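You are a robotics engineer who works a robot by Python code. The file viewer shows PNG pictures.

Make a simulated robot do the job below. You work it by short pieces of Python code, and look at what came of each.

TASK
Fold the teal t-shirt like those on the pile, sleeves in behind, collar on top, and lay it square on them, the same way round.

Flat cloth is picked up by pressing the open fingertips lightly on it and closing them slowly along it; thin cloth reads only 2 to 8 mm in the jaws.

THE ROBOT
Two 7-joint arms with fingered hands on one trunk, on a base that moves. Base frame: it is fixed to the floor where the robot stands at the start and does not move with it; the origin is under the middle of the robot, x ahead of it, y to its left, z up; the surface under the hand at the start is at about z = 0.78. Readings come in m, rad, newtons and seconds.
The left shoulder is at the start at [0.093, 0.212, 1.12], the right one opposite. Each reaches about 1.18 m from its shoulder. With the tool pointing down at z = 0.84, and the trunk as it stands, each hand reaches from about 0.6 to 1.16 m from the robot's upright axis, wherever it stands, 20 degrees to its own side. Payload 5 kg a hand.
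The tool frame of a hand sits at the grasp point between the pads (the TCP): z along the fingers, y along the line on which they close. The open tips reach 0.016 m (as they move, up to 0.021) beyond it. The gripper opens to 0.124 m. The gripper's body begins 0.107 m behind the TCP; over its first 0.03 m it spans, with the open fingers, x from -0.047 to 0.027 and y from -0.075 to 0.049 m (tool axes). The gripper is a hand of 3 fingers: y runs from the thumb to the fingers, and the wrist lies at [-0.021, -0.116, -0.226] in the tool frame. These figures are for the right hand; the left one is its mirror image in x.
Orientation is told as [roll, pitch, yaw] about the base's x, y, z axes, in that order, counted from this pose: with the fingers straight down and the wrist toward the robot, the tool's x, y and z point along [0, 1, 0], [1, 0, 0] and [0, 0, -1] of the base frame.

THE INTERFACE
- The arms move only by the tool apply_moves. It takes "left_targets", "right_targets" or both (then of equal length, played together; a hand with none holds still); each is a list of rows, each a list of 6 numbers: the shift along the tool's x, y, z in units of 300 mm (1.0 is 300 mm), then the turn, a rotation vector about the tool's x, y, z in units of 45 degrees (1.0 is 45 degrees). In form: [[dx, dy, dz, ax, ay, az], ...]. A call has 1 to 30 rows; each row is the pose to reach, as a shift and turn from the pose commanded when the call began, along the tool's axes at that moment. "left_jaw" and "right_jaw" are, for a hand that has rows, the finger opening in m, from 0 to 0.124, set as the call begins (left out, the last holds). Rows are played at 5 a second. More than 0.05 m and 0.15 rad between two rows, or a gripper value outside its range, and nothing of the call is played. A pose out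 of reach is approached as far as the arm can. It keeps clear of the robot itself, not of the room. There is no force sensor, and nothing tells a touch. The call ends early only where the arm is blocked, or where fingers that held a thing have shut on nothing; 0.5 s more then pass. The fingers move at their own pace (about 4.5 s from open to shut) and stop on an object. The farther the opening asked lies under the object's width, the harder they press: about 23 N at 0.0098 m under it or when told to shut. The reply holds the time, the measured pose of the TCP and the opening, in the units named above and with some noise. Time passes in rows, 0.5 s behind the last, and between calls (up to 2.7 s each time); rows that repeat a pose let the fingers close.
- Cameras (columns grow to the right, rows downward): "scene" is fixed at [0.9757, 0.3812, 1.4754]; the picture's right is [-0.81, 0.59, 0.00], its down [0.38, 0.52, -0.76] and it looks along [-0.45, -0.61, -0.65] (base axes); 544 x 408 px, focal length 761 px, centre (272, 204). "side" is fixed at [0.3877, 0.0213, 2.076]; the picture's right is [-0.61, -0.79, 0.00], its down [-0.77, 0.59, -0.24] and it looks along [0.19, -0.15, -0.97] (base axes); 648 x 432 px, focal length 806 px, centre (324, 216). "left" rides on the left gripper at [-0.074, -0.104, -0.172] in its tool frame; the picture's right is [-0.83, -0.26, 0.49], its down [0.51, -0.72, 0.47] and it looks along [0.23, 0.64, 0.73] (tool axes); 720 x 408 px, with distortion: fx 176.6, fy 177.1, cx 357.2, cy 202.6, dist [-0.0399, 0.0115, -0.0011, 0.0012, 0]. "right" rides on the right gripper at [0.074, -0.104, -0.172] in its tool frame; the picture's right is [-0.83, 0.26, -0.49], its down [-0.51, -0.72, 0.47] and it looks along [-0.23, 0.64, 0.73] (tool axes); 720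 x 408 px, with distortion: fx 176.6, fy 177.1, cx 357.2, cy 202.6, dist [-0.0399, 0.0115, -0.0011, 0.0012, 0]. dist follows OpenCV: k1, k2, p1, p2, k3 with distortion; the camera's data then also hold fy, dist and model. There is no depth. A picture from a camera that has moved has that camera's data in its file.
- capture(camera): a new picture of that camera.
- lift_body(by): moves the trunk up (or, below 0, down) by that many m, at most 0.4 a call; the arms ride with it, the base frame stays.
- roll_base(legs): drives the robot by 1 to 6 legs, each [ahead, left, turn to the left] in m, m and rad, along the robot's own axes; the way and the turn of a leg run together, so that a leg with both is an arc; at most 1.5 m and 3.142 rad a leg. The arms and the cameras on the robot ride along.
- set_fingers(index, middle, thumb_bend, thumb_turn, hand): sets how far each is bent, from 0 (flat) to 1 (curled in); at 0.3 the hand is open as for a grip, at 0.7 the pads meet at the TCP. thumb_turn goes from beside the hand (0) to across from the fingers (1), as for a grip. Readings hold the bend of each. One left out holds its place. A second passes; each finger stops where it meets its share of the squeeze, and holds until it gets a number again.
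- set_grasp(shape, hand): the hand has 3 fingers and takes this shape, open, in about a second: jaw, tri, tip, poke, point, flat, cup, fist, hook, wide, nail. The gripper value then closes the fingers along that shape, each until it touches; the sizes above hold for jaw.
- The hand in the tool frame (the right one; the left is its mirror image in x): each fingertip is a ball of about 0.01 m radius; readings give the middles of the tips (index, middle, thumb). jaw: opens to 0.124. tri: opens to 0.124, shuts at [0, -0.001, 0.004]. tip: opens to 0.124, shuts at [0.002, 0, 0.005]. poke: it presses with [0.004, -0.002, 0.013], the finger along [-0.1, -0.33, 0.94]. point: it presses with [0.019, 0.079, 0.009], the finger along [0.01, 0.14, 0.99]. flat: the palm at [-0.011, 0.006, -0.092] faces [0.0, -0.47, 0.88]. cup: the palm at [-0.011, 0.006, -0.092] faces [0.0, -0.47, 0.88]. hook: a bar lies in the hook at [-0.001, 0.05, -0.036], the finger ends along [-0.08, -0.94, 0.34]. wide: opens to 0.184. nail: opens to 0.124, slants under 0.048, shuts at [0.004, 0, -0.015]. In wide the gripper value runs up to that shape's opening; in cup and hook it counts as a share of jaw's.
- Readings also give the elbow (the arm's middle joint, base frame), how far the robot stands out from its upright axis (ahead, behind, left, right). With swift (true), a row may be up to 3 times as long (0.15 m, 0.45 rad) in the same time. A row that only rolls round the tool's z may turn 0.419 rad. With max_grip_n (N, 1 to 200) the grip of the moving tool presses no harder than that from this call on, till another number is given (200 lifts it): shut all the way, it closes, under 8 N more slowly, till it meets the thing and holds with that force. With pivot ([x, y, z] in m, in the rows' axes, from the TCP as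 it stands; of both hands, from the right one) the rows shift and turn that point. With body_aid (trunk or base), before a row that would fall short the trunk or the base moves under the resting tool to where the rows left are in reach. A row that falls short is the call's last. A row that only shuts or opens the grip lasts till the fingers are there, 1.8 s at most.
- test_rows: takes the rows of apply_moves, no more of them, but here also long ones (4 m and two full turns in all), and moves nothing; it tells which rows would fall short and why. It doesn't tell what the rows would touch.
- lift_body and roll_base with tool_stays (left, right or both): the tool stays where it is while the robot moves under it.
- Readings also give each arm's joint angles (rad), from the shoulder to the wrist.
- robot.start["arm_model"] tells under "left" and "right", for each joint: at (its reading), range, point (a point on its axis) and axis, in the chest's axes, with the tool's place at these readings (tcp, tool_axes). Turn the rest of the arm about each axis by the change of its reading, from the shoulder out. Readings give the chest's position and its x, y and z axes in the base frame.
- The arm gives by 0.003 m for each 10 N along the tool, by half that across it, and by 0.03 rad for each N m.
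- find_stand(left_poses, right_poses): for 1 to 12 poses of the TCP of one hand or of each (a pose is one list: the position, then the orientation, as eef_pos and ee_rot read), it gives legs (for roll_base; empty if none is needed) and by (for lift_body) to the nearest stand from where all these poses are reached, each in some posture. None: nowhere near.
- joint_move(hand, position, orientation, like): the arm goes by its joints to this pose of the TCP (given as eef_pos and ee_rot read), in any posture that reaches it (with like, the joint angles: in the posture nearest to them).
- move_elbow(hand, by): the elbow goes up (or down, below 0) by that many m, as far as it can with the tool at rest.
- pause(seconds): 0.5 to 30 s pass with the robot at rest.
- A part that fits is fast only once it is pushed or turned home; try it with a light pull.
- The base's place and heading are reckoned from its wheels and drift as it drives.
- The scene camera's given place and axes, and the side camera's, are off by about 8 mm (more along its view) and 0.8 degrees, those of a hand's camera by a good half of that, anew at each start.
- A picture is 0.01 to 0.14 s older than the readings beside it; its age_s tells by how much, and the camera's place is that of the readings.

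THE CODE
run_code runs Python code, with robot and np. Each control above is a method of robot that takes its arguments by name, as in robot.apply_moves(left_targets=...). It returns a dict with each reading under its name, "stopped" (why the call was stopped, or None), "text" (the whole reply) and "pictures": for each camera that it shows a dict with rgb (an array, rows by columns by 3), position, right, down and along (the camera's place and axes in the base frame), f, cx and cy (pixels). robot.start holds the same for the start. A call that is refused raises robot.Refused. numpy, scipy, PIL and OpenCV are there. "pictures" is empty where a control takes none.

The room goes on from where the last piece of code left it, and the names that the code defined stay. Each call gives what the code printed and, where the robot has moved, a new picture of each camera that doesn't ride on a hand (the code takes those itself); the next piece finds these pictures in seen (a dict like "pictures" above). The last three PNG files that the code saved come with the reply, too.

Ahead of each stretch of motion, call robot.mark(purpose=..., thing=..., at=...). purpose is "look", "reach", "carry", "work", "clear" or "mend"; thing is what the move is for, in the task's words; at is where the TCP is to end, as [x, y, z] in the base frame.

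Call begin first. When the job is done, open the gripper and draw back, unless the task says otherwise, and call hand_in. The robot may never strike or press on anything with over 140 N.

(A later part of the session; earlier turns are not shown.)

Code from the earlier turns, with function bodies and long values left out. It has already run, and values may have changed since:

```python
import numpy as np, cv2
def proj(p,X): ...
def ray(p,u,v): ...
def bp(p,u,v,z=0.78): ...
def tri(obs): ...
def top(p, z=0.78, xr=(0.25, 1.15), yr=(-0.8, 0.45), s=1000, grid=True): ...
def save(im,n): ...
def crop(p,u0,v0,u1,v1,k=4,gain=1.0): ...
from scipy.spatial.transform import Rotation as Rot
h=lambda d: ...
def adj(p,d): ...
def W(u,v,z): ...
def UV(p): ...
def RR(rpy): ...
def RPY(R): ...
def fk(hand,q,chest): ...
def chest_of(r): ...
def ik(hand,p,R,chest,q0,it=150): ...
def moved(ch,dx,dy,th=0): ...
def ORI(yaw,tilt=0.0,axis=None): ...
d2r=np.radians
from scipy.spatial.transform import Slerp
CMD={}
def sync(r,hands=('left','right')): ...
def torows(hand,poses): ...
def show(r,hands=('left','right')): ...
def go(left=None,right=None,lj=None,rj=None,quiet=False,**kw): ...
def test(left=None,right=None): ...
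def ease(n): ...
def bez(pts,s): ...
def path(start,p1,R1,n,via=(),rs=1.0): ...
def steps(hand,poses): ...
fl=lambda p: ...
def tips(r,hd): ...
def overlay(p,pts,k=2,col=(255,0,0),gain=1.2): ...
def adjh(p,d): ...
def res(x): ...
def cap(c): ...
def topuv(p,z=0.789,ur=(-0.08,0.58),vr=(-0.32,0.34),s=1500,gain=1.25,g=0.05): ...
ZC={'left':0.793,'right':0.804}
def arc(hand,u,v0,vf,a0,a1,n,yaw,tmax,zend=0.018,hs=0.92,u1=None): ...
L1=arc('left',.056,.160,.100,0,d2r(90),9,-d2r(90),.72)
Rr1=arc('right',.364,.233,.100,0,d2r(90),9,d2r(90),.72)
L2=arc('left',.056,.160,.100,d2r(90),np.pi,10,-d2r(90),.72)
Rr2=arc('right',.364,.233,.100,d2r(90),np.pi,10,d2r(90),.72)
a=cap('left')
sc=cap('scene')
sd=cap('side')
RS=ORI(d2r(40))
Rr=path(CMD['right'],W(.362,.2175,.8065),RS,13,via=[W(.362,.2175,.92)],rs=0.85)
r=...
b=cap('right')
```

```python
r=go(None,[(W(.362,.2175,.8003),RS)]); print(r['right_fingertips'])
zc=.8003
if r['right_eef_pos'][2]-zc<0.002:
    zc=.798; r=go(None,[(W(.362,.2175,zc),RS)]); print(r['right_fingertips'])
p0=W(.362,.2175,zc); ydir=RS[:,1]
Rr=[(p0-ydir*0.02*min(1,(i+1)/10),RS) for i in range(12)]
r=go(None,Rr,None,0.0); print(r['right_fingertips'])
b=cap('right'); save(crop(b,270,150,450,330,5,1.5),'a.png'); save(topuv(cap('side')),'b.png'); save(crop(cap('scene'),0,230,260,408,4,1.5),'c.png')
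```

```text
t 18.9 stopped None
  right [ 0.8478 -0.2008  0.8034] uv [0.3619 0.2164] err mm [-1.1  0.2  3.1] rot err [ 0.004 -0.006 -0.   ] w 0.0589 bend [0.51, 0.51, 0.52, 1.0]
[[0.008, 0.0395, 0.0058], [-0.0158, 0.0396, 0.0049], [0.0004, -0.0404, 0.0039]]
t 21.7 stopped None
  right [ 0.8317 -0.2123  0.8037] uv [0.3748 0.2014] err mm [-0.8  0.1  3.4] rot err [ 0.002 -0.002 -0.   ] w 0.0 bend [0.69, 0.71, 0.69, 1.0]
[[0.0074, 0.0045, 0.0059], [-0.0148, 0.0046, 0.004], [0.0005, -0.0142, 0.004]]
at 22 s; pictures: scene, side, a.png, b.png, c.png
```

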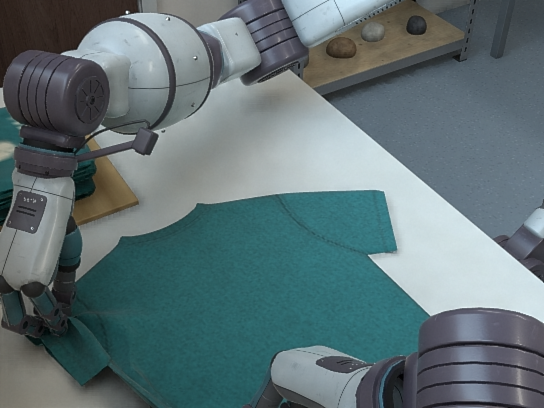

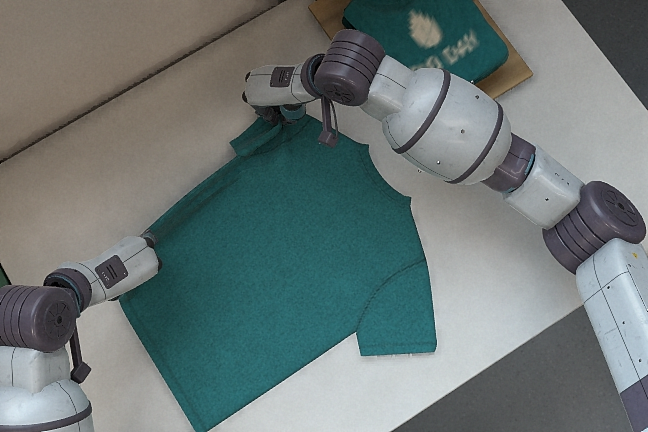

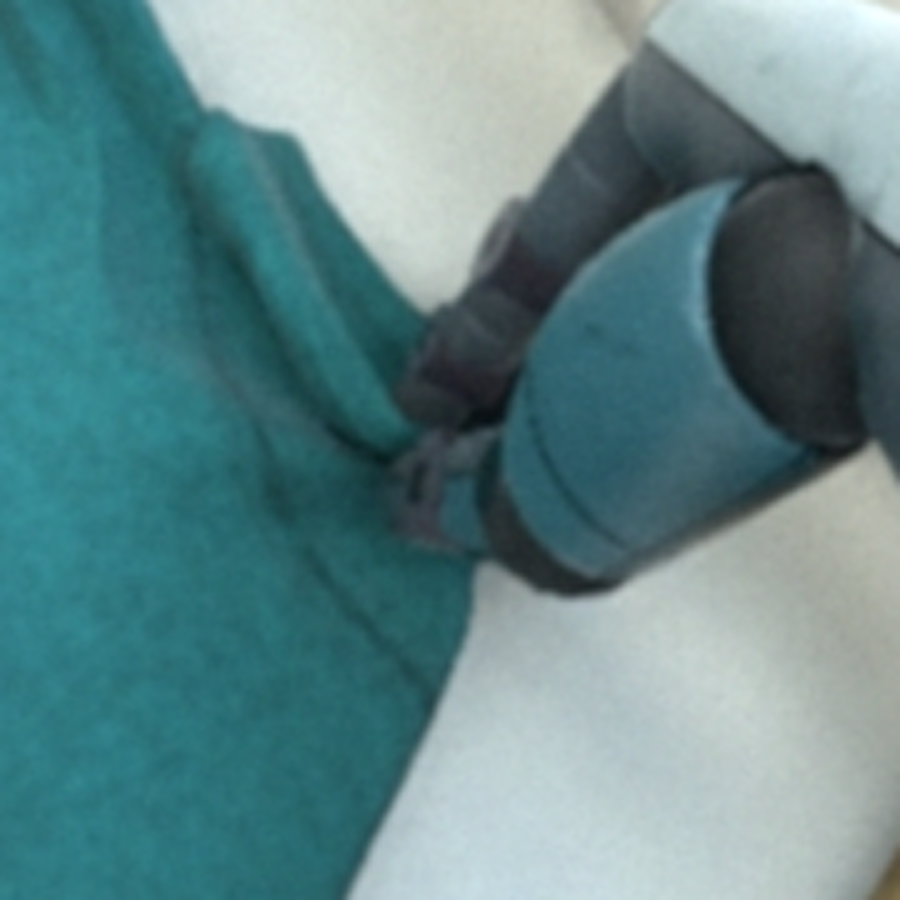

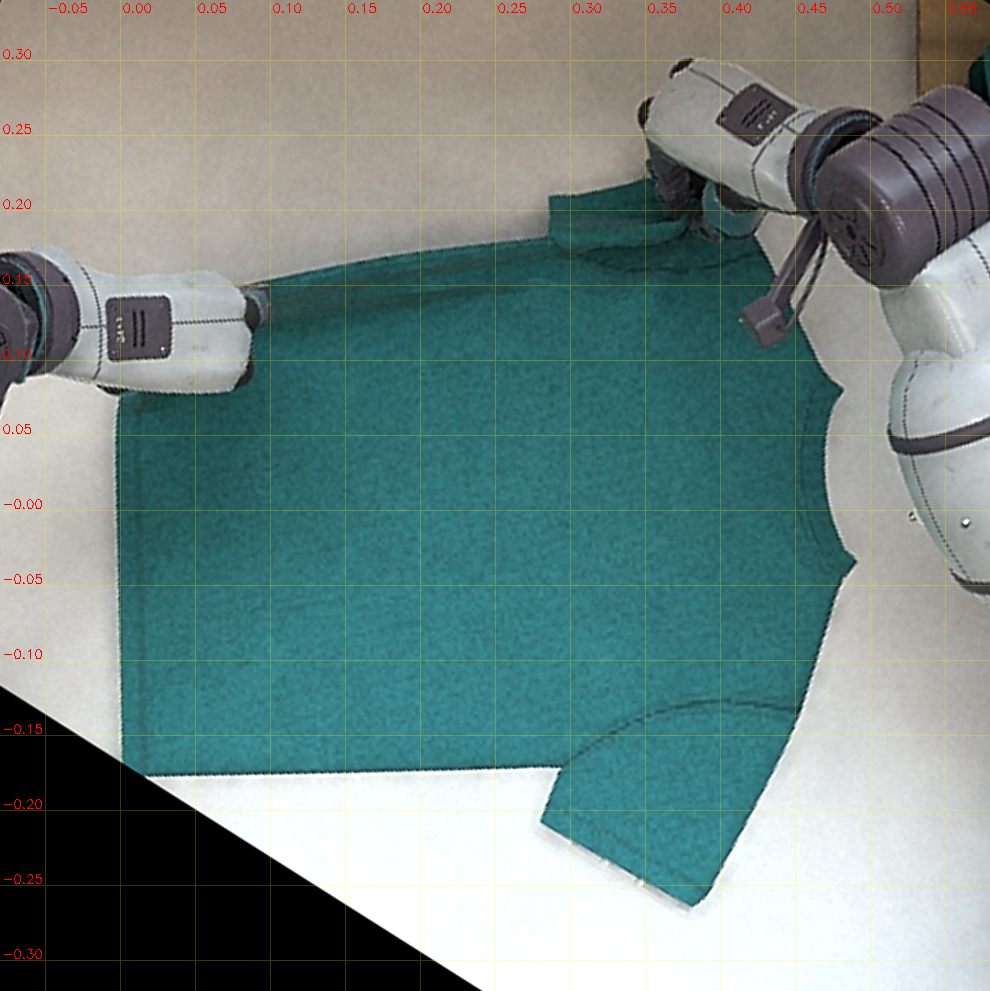

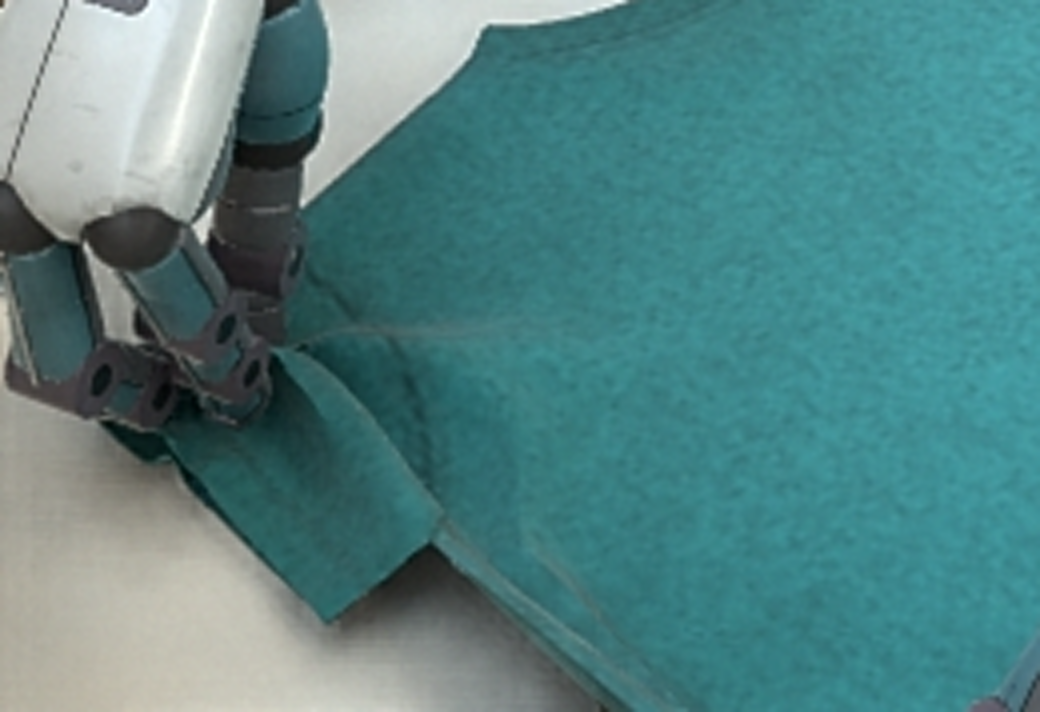

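```python
robot.mark(purpose='work',thing='fold the far side and sleeve of the teal t-shirt in',at=fl(W(.383,.02,.822)))
Rr1=arc('right',.375,.202,.112,0,d2r(85),8,d2r(40),.5,u1=.383)
r=go(None,Rr1); print(r['right_fingertips'])
b=cap('right'); save(crop(b,200,100,470,380,3,1.5),'a.png'); save(topuv(cap('side')),'b.png'); save(crop(cap('scene'),0,180,330,408,3.5,1.5),'c.png')
```

```text
t 24.1 stopped None
  right [ 0.7489 -0.2087  0.8917] uv [0.3788 0.1186] err mm [-1.2  0.1  1.2] rot err [-0.003  0.001 -0.003] w 0.0 bend [0.69, 0.71, 0.7, 1.0]
[[0.0046, 0.0053, 0.0048], [-0.0158, 0.0019, 0.0038], [-0.0007, -0.0137, 0.0038]]
at 25 s; pictures: scene, side, a.png, b.png, c.png
```

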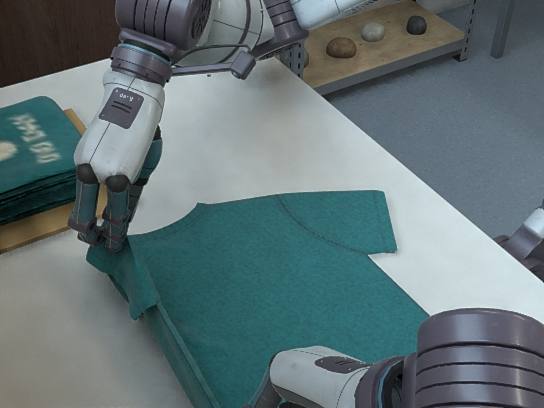

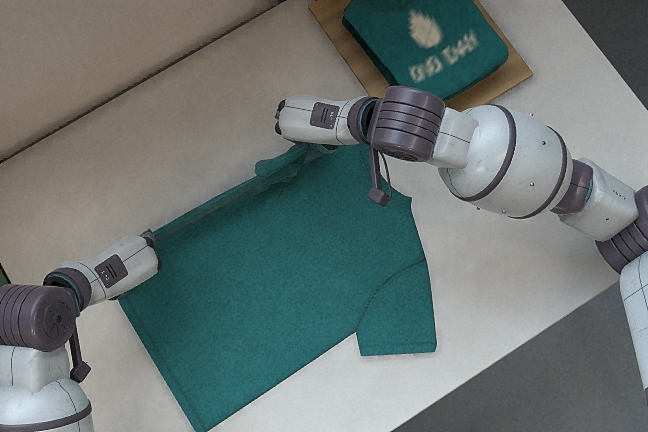

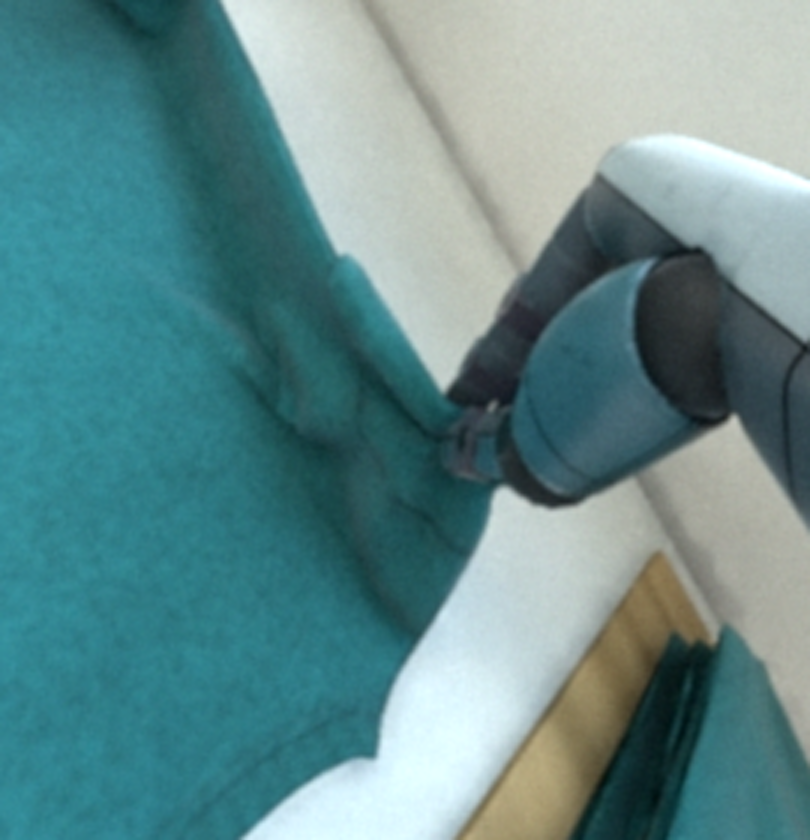

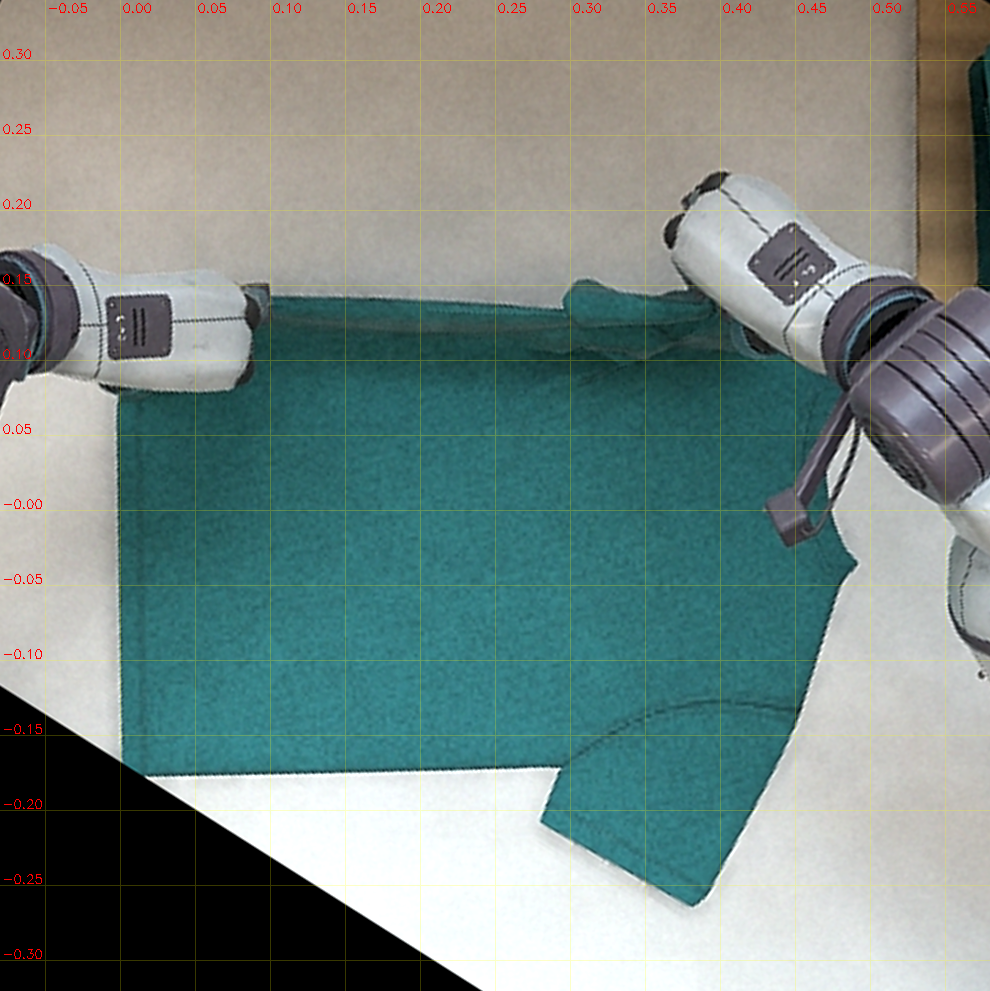

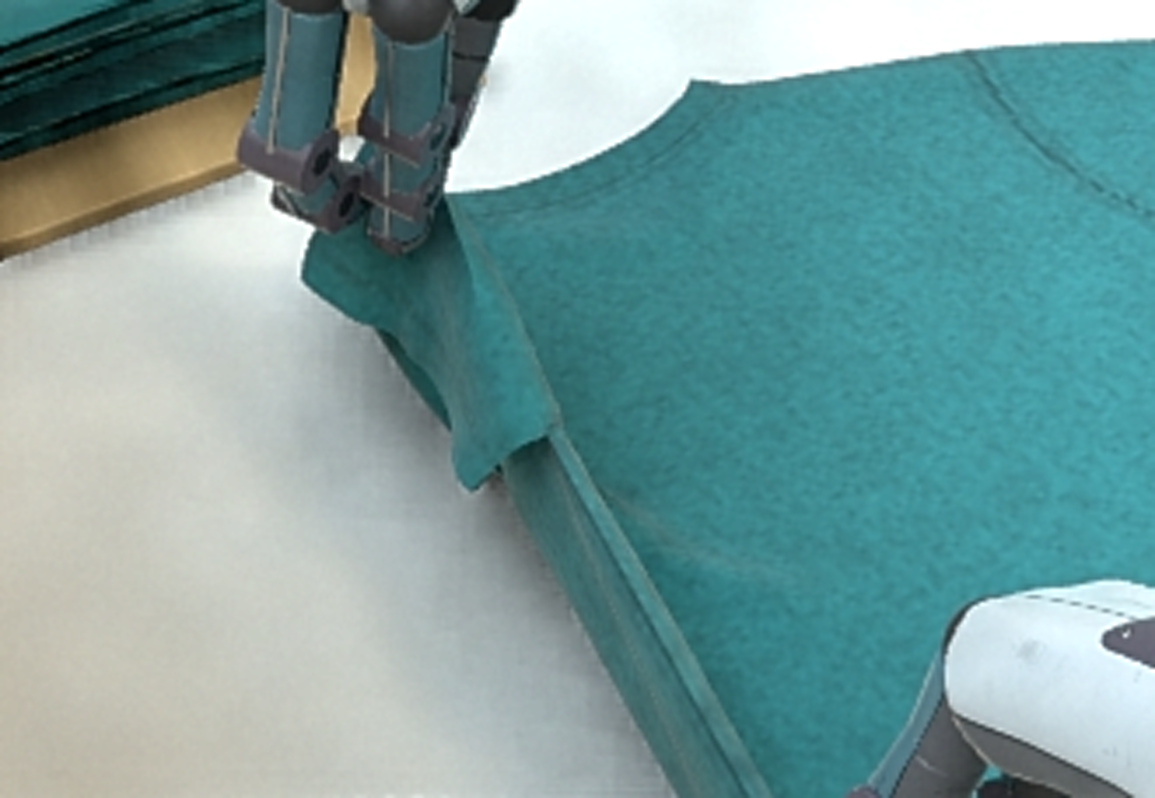

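```python
L2=arc('left',.056,.160,.099,d2r(90),np.pi,10,-d2r(90),.72,zend=0.02)
Rr2=arc('right',.375,.202,.112,d2r(85),np.pi,10,d2r(40),.5,u1=.383,zend=0.02)
test(L2,Rr2)
r=go(L2,Rr2); print(r['left_fingertips'],r['right_fingertips'])
def look(hands=True,k=2.4):
    global sd,sc,ca,cb
    sd,sc,ca,cb=[cap(c) for c in('side','scene','left','right')]
    save(np.hstack([crop(ca,260,60,560,380,k,1.5),crop(cb,160,60,460,380,k,1.5)]),'a.png'); save(topuv(sd),'b.png'); save(crop(sc,0,0,544,408,2.2,1.4),'c.png')
look()
```

```text
every row is in reach
left fingertips at the last pose, as now bent (base frame): [[0.692, 0.113, 0.804], [0.71, 0.115, 0.822], [0.699, 0.121, 0.814]]
right fingertips at the last pose, as now bent (base frame): [[0.655, -0.197, 0.821], [0.663, -0.215, 0.827], [0.644, -0.213, 0.816]]
t 26.9 stopped stopped in row 8 (right hand): the arm was blocked; the commanded pose is now the measured one
  left [0.7103 0.1185 0.8394] uv [0.0565 0.0502] err mm [12.1 -1.6 26.4] rot err [ 0.014  0.152 -0.001] w 0.0006 bend [0.7, 0.72, 0.74, 1.0]
  right [ 0.6722 -0.2045  0.872 ] uv [0.3816 0.0419] err mm [19.9 -0.5 48. ] rot err [ 0.013  0.106 -0.001] w 0.0 bend [0.69, 0.71, 0.7, 1.0]
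t: 26.9
left_eef_pos: [0.7103, 0.1185, 0.8394]
left_ee_rot: [0.567, 0.0, -1.663]
left_width: 0.0006
left_shape: jaw
left_bend: [0.7, 0.72, 0.74, 1.0]
left_fingertips: [[-0.0094, 0.0081, 0.0046], [0.0158, 0.0031, 0.002], [0.0015, -0.0007, 0.0002]]
left_joint angles: [1.518, 0.838, -0.859, 1.822, 1.426, -1.045, -1.11]
left_elbow: [0.2901, 0.5201, 0.933]
right_eef_pos: [0.6722, -0.2045, 0.872]
right_ee_rot: [-0.258, -0.3, 0.644]
right_width: 0.0
right_shape: jaw
right_bend: [0.69, 0.71, 0.7, 1.0]
right_fingertips: [[0.0046, 0.0053, 0.0048], [-0.0158, 0.0019, 0.0038], [-0.0007, -0.0137, 0.0038]]
right_joint angles: [1.222, 0.789, -0.536, 2.129, 0.691, -1.187, 0.166]
right_elbow: [0.2339, -0.5677, 0.854]
left joints allow a turn about the tool's z of: [3.142, -3.665]
right joints allow a turn about the tool's z of: [2.443, -3.665]
trunk travel left (down, up): [-0.311, 0.252]
robot x, y, heading: [-0.0878, -0.0286, 0.002]
stands out: [0.83, 0.29, 0.65, 0.64]
chest position: [-0.011, -0.0288, 1.1322]
chest axes: [[0.8248, 0.0002, -0.5655], [-0.0004, 1.0, -0.0003], [0.5655, 0.0005, 0.8248]]
stopped in row 8 (right hand): the arm was blocked; the commanded pose is now the measured one
[[-0.0094, 0.0081, 0.0046], [0.0158, 0.0031, 0.002], [0.0015, -0.0007, 0.0002]] [[0.0046, 0.0053, 0.0048], [-0.0158, 0.0019, 0.0038], [-0.0007, -0.0137, 0.0038]]
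at 27 s; pictures: scene, side, a.png, b.png, c.png
```

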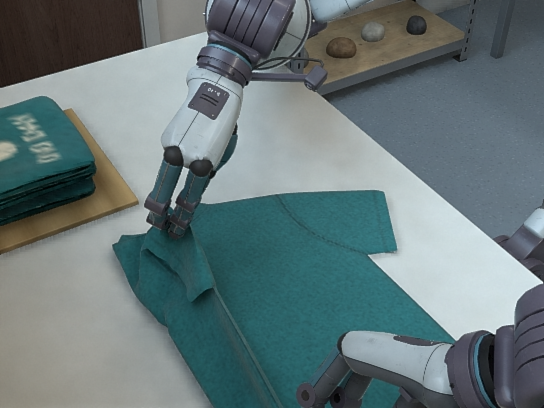

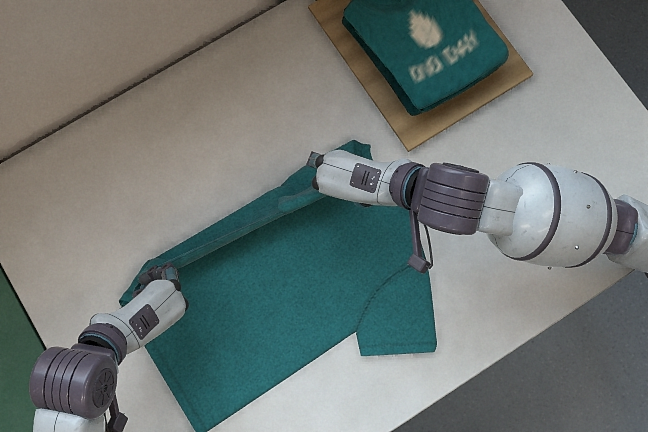

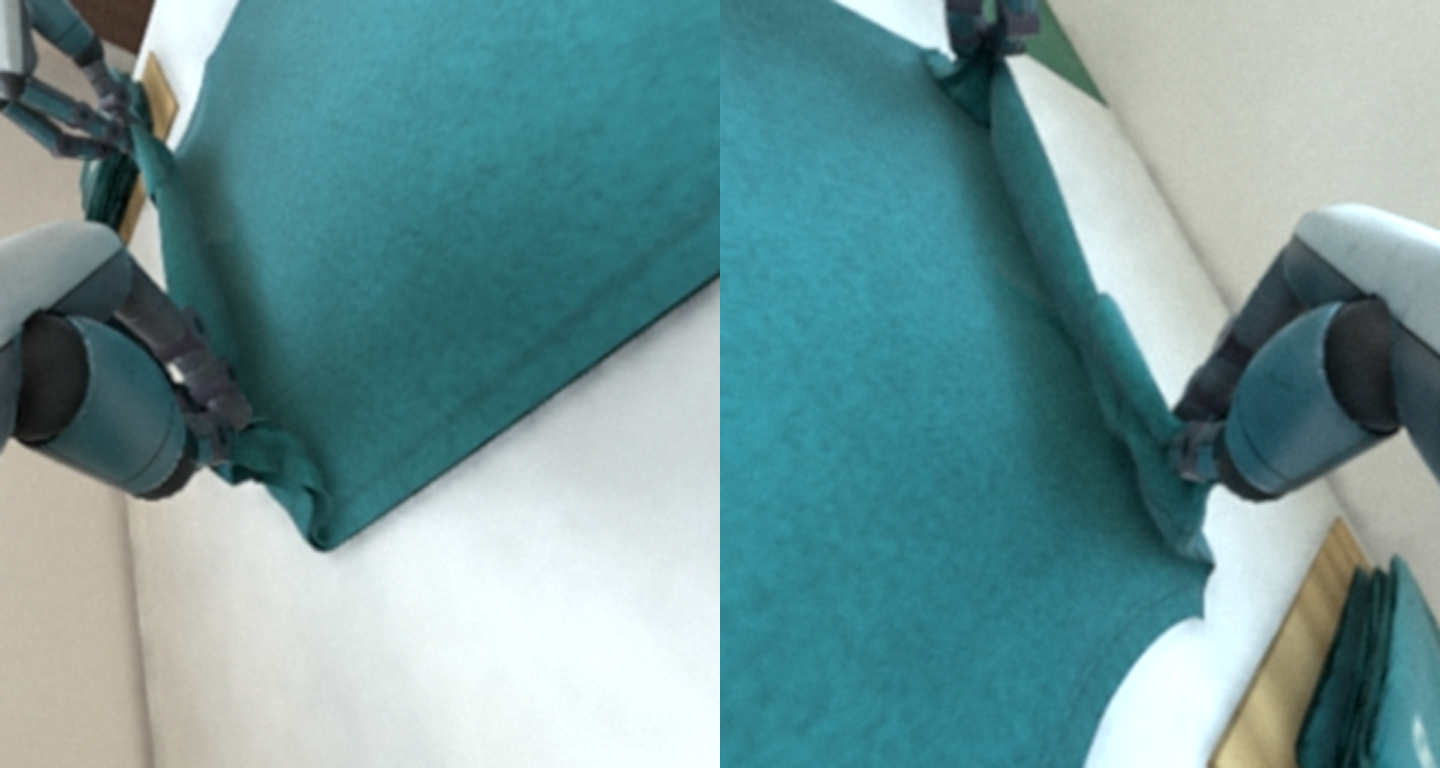

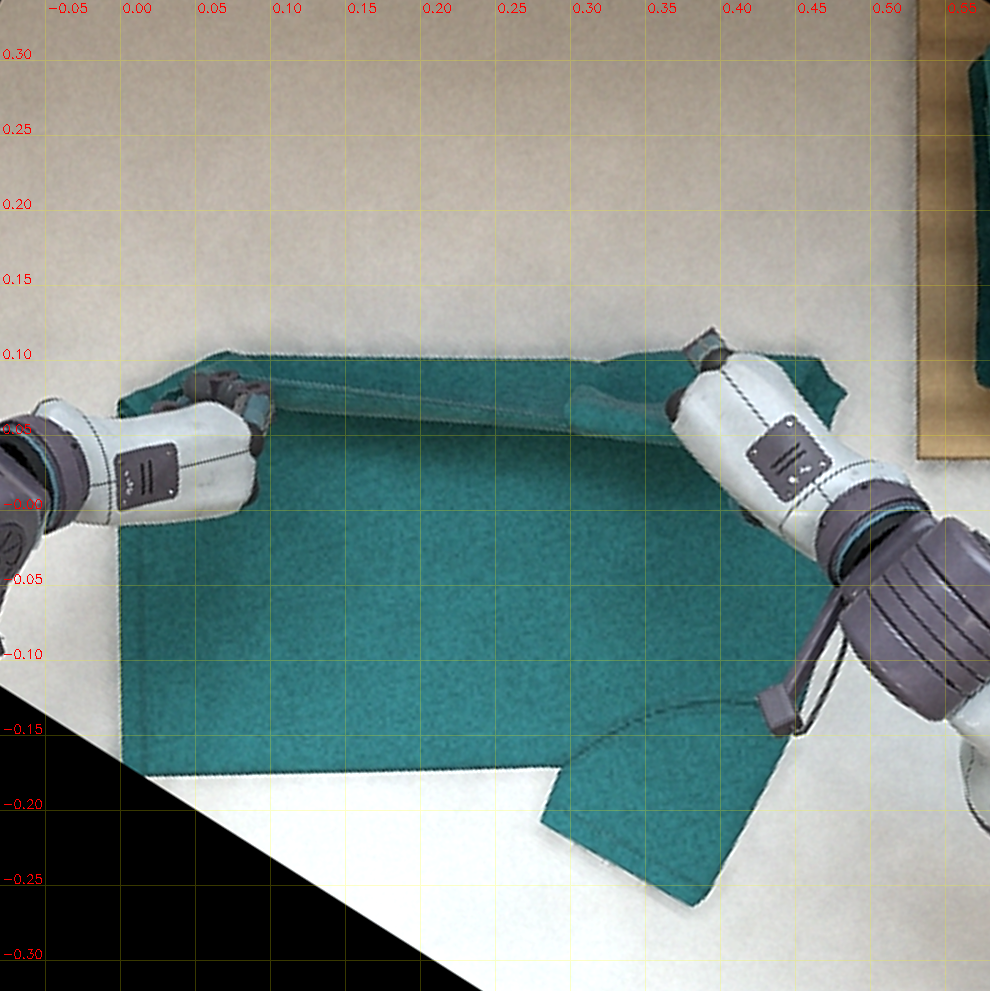

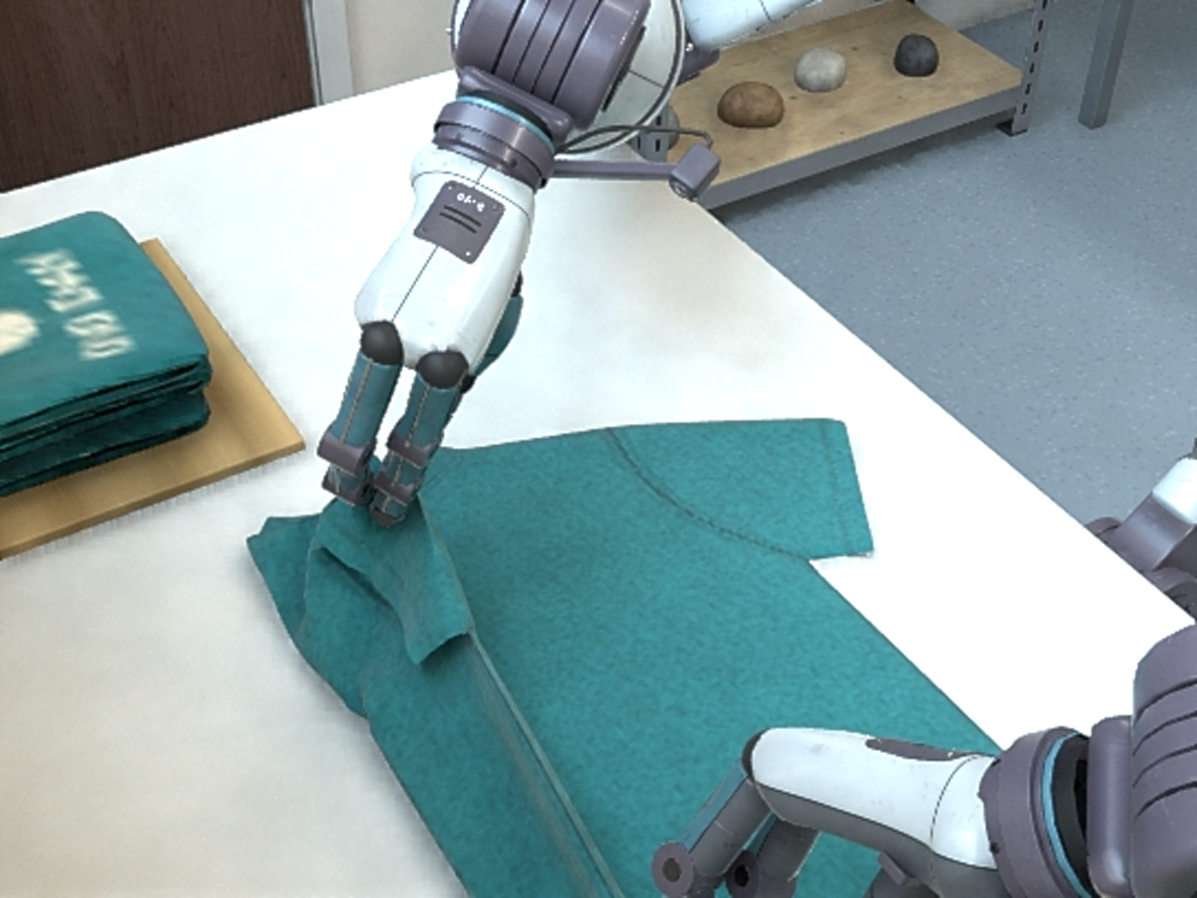

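```python
robot.mark(purpose='mend',thing='right elbow, too low at the table edge',at=fl(r['right_eef_pos']))
r=robot.move_elbow(hand='right',by=0.16); print(r['stopped'],r['right_elbow'],r['left_elbow'],r['right_joint angles'],r['right_eef_pos'])
sync(r)
robot.mark(purpose='work',thing='fold the far side and sleeve of the teal t-shirt in',at=fl(W(.383,.022,.826)))
L2=path(CMD['left'],W(.052,.037,.813),ORI(-d2r(90),-.70),5,via=[W(.055,.04,.828)])
Rr2=path(CMD['right'],W(.383,.022,.826),ORI(d2r(40),-.48),5,via=[W(.383,.026,.853)])
r=go(L2,Rr2); print(r['right_elbow'],r['left_elbow'])
look()
```

```text
None [0.2509, -0.639, 1.0131] [0.2901, 0.5201, 0.933] [1.703, 1.047, -1.18, 2.129, 0.705, -0.916, 0.532] [0.6722, -0.2043, 0.8715]
t 30.4 stopped None
  left [0.6976 0.1243 0.8133] uv [0.0519 0.0371] err mm [0.1 0.1 0.3] rot err [ 0.002 -0.003  0.002] w 0.0006 bend [0.7, 0.72, 0.73, 1.0]
  right [ 0.6524 -0.2046  0.8264] uv [0.3835 0.0222] err mm [ 0.1 -0.6  0.4] rot err [ 0.003  0.003 -0.003] w 0.0 bend [0.69, 0.71, 0.7, 1.0]
[0.2261, -0.646, 0.99] [0.2529, 0.5398, 0.917]
at 31 s; pictures: scene, side, a.png, b.png, c.png
```

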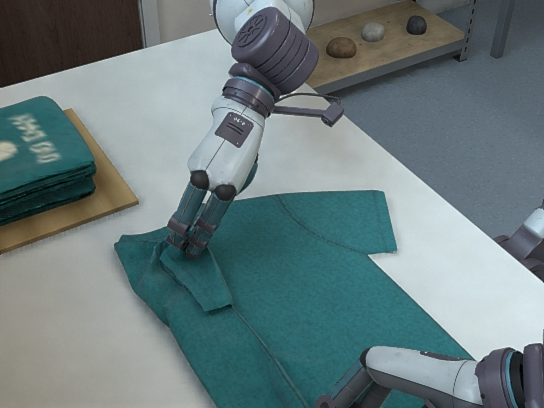

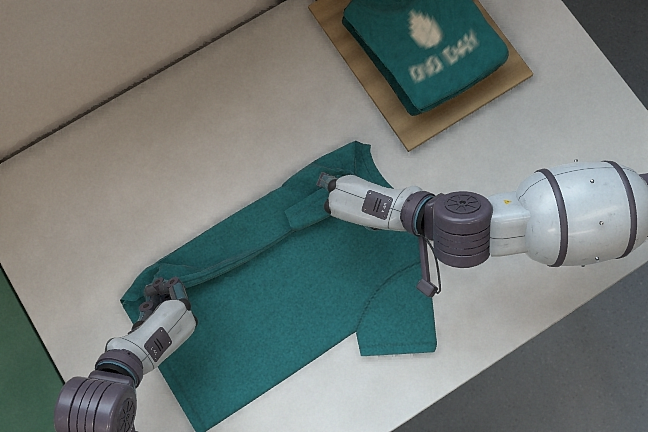

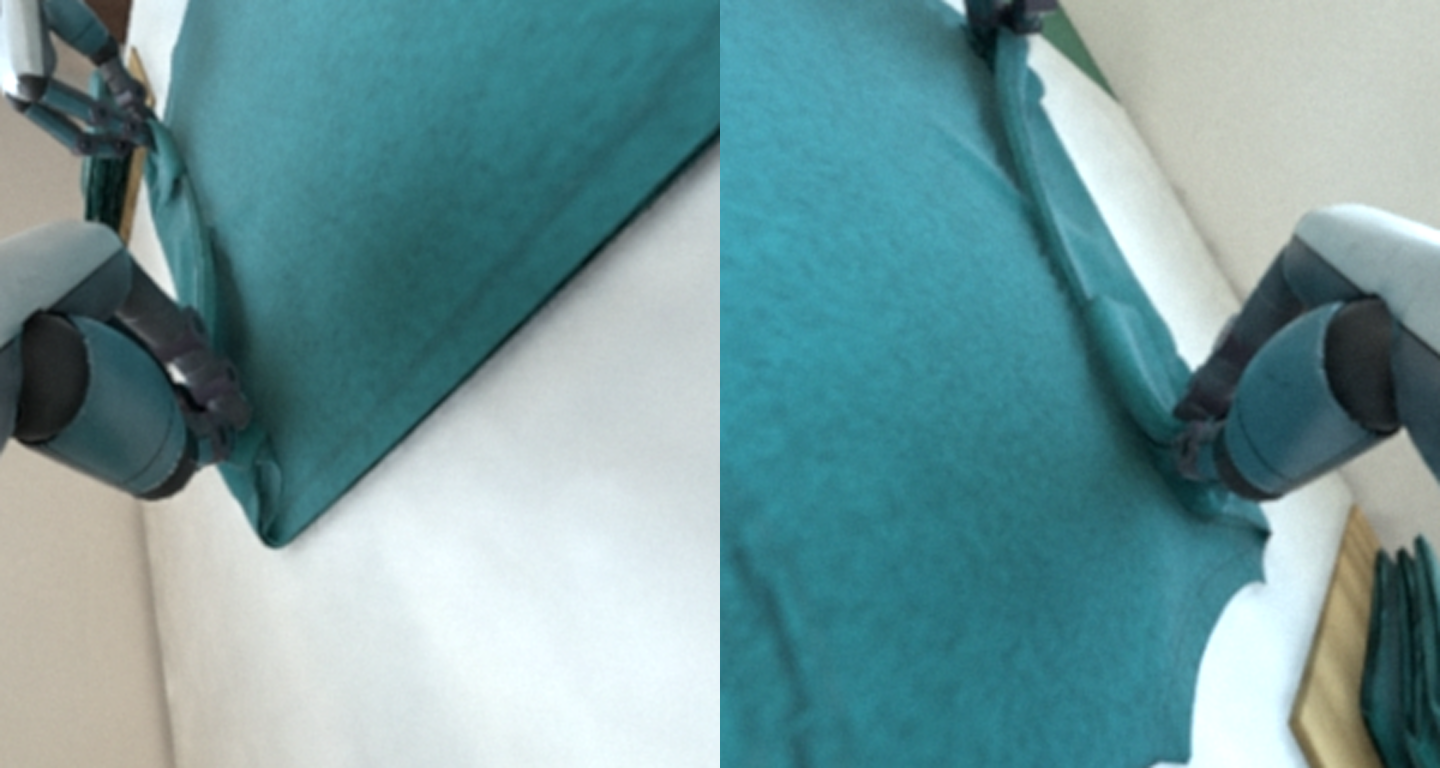

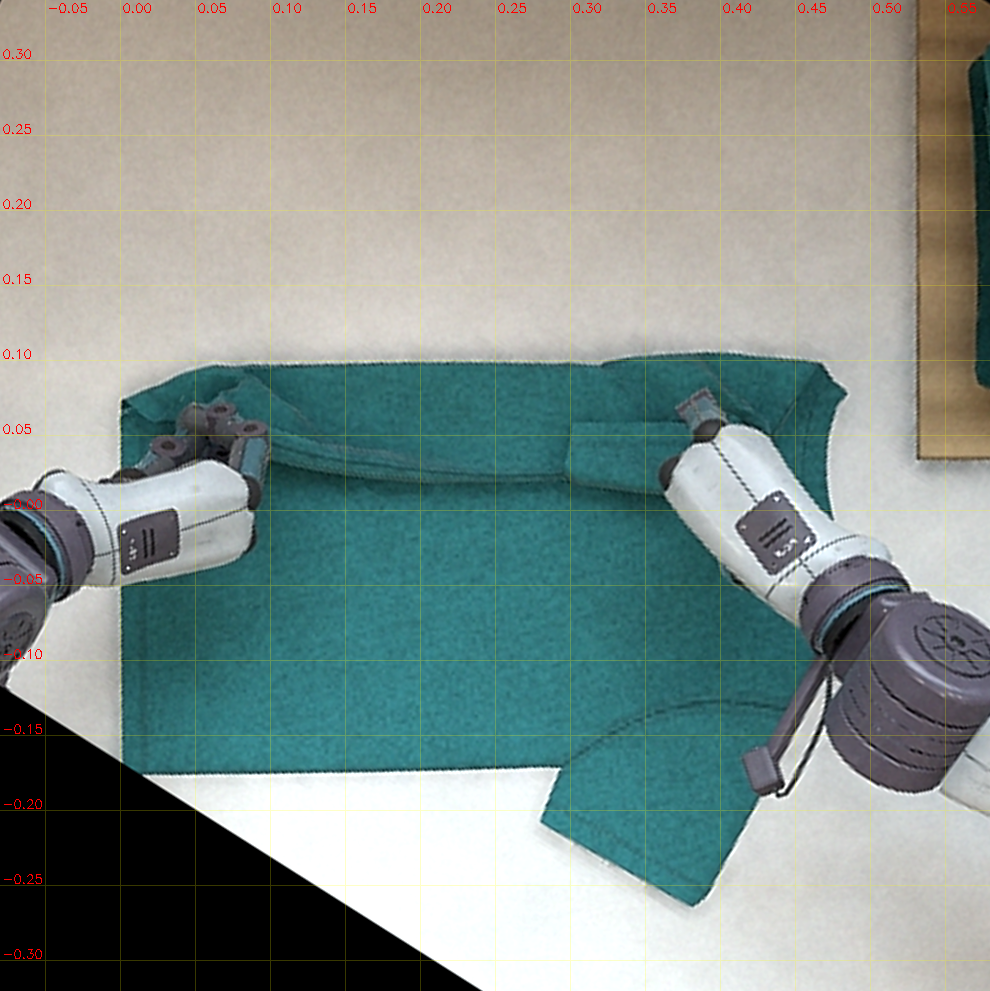

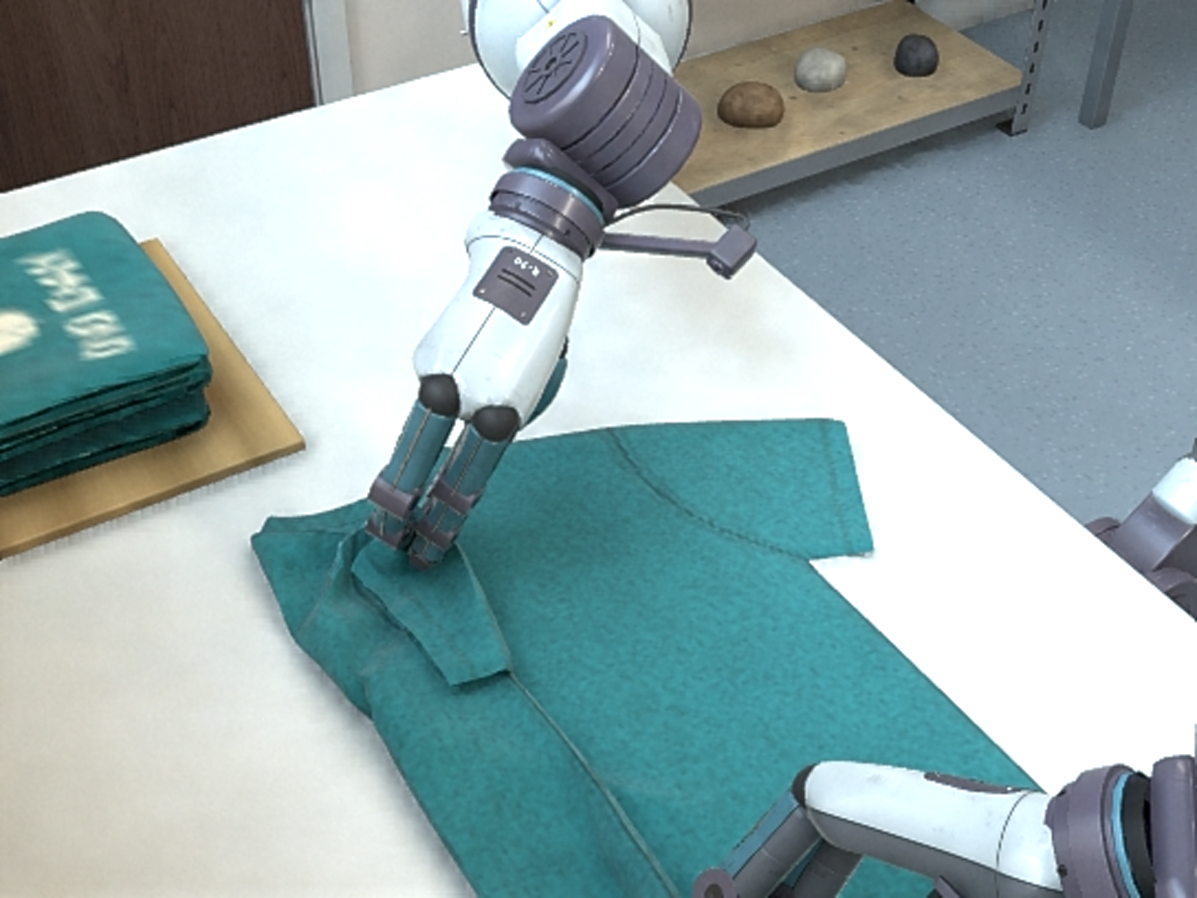

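```python
from scipy.interpolate import CubicSpline, PchipInterpolator
def spline(hand,keys,n):
    """keys: list of (pos,R); smooth path from the commanded pose through them, evenly in key index"""
    ks=[CMD[hand]]+list(keys); t=np.arange(len(ks))
    cs=PchipInterpolator(t,np.array([k[0] for k in ks])); sl=Slerp(t,Rot.from_matrix([k[1] for k in ks]))
    return [(cs(s),sl(min(s,t[-1])).as_matrix()) for s in np.linspace(0,t[-1],n+1)[1:]]
robot.mark(purpose='mend',thing='far fold of the teal t-shirt, a little too narrow',at=fl(W(.383,.04,.826)))
kl=lambda u,v,h,t:(W(u,v,ZC['left']+h),ORI(-d2r(90),t))
kr=lambda u,v,h,t:(W(u,v,ZC['right']+h),ORI(d2r(40),t))
L=spline('left',[kl(.05,.06,.042,-.6),kl(.048,.095,.048,-.48),kl(.046,.122,.036,-.36)],8)
Rr=spline('right',[kr(.383,.055,.065,-.42),kr(.381,.105,.076,-.3),kr(.379,.148,.056,-.2)],8)
r=go(L,Rr); print(r['right_elbow'],r['left_elbow'])
look()
```

```text
t 33.3 stopped None
  left [0.7831 0.1228 0.8291] uv [0.0455 0.1223] err mm [0.4 0.4 0.1] rot err [ 0.002 -0.005 -0.002] w 0.0038 bend [0.7, 0.7, 0.68, 1.0]
  right [ 0.7789 -0.2121  0.8595] uv [0.3794 0.1488] err mm [ 0.8 -0.5 -0.5] rot err [ 0.006 -0.004  0.003] w 0.0 bend [0.69, 0.72, 0.7, 1.0]
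[0.3231, -0.587, 1.023] [0.3581, 0.4559, 0.945]
at 34 s; pictures: scene, side, a.png, b.png, c.png
```

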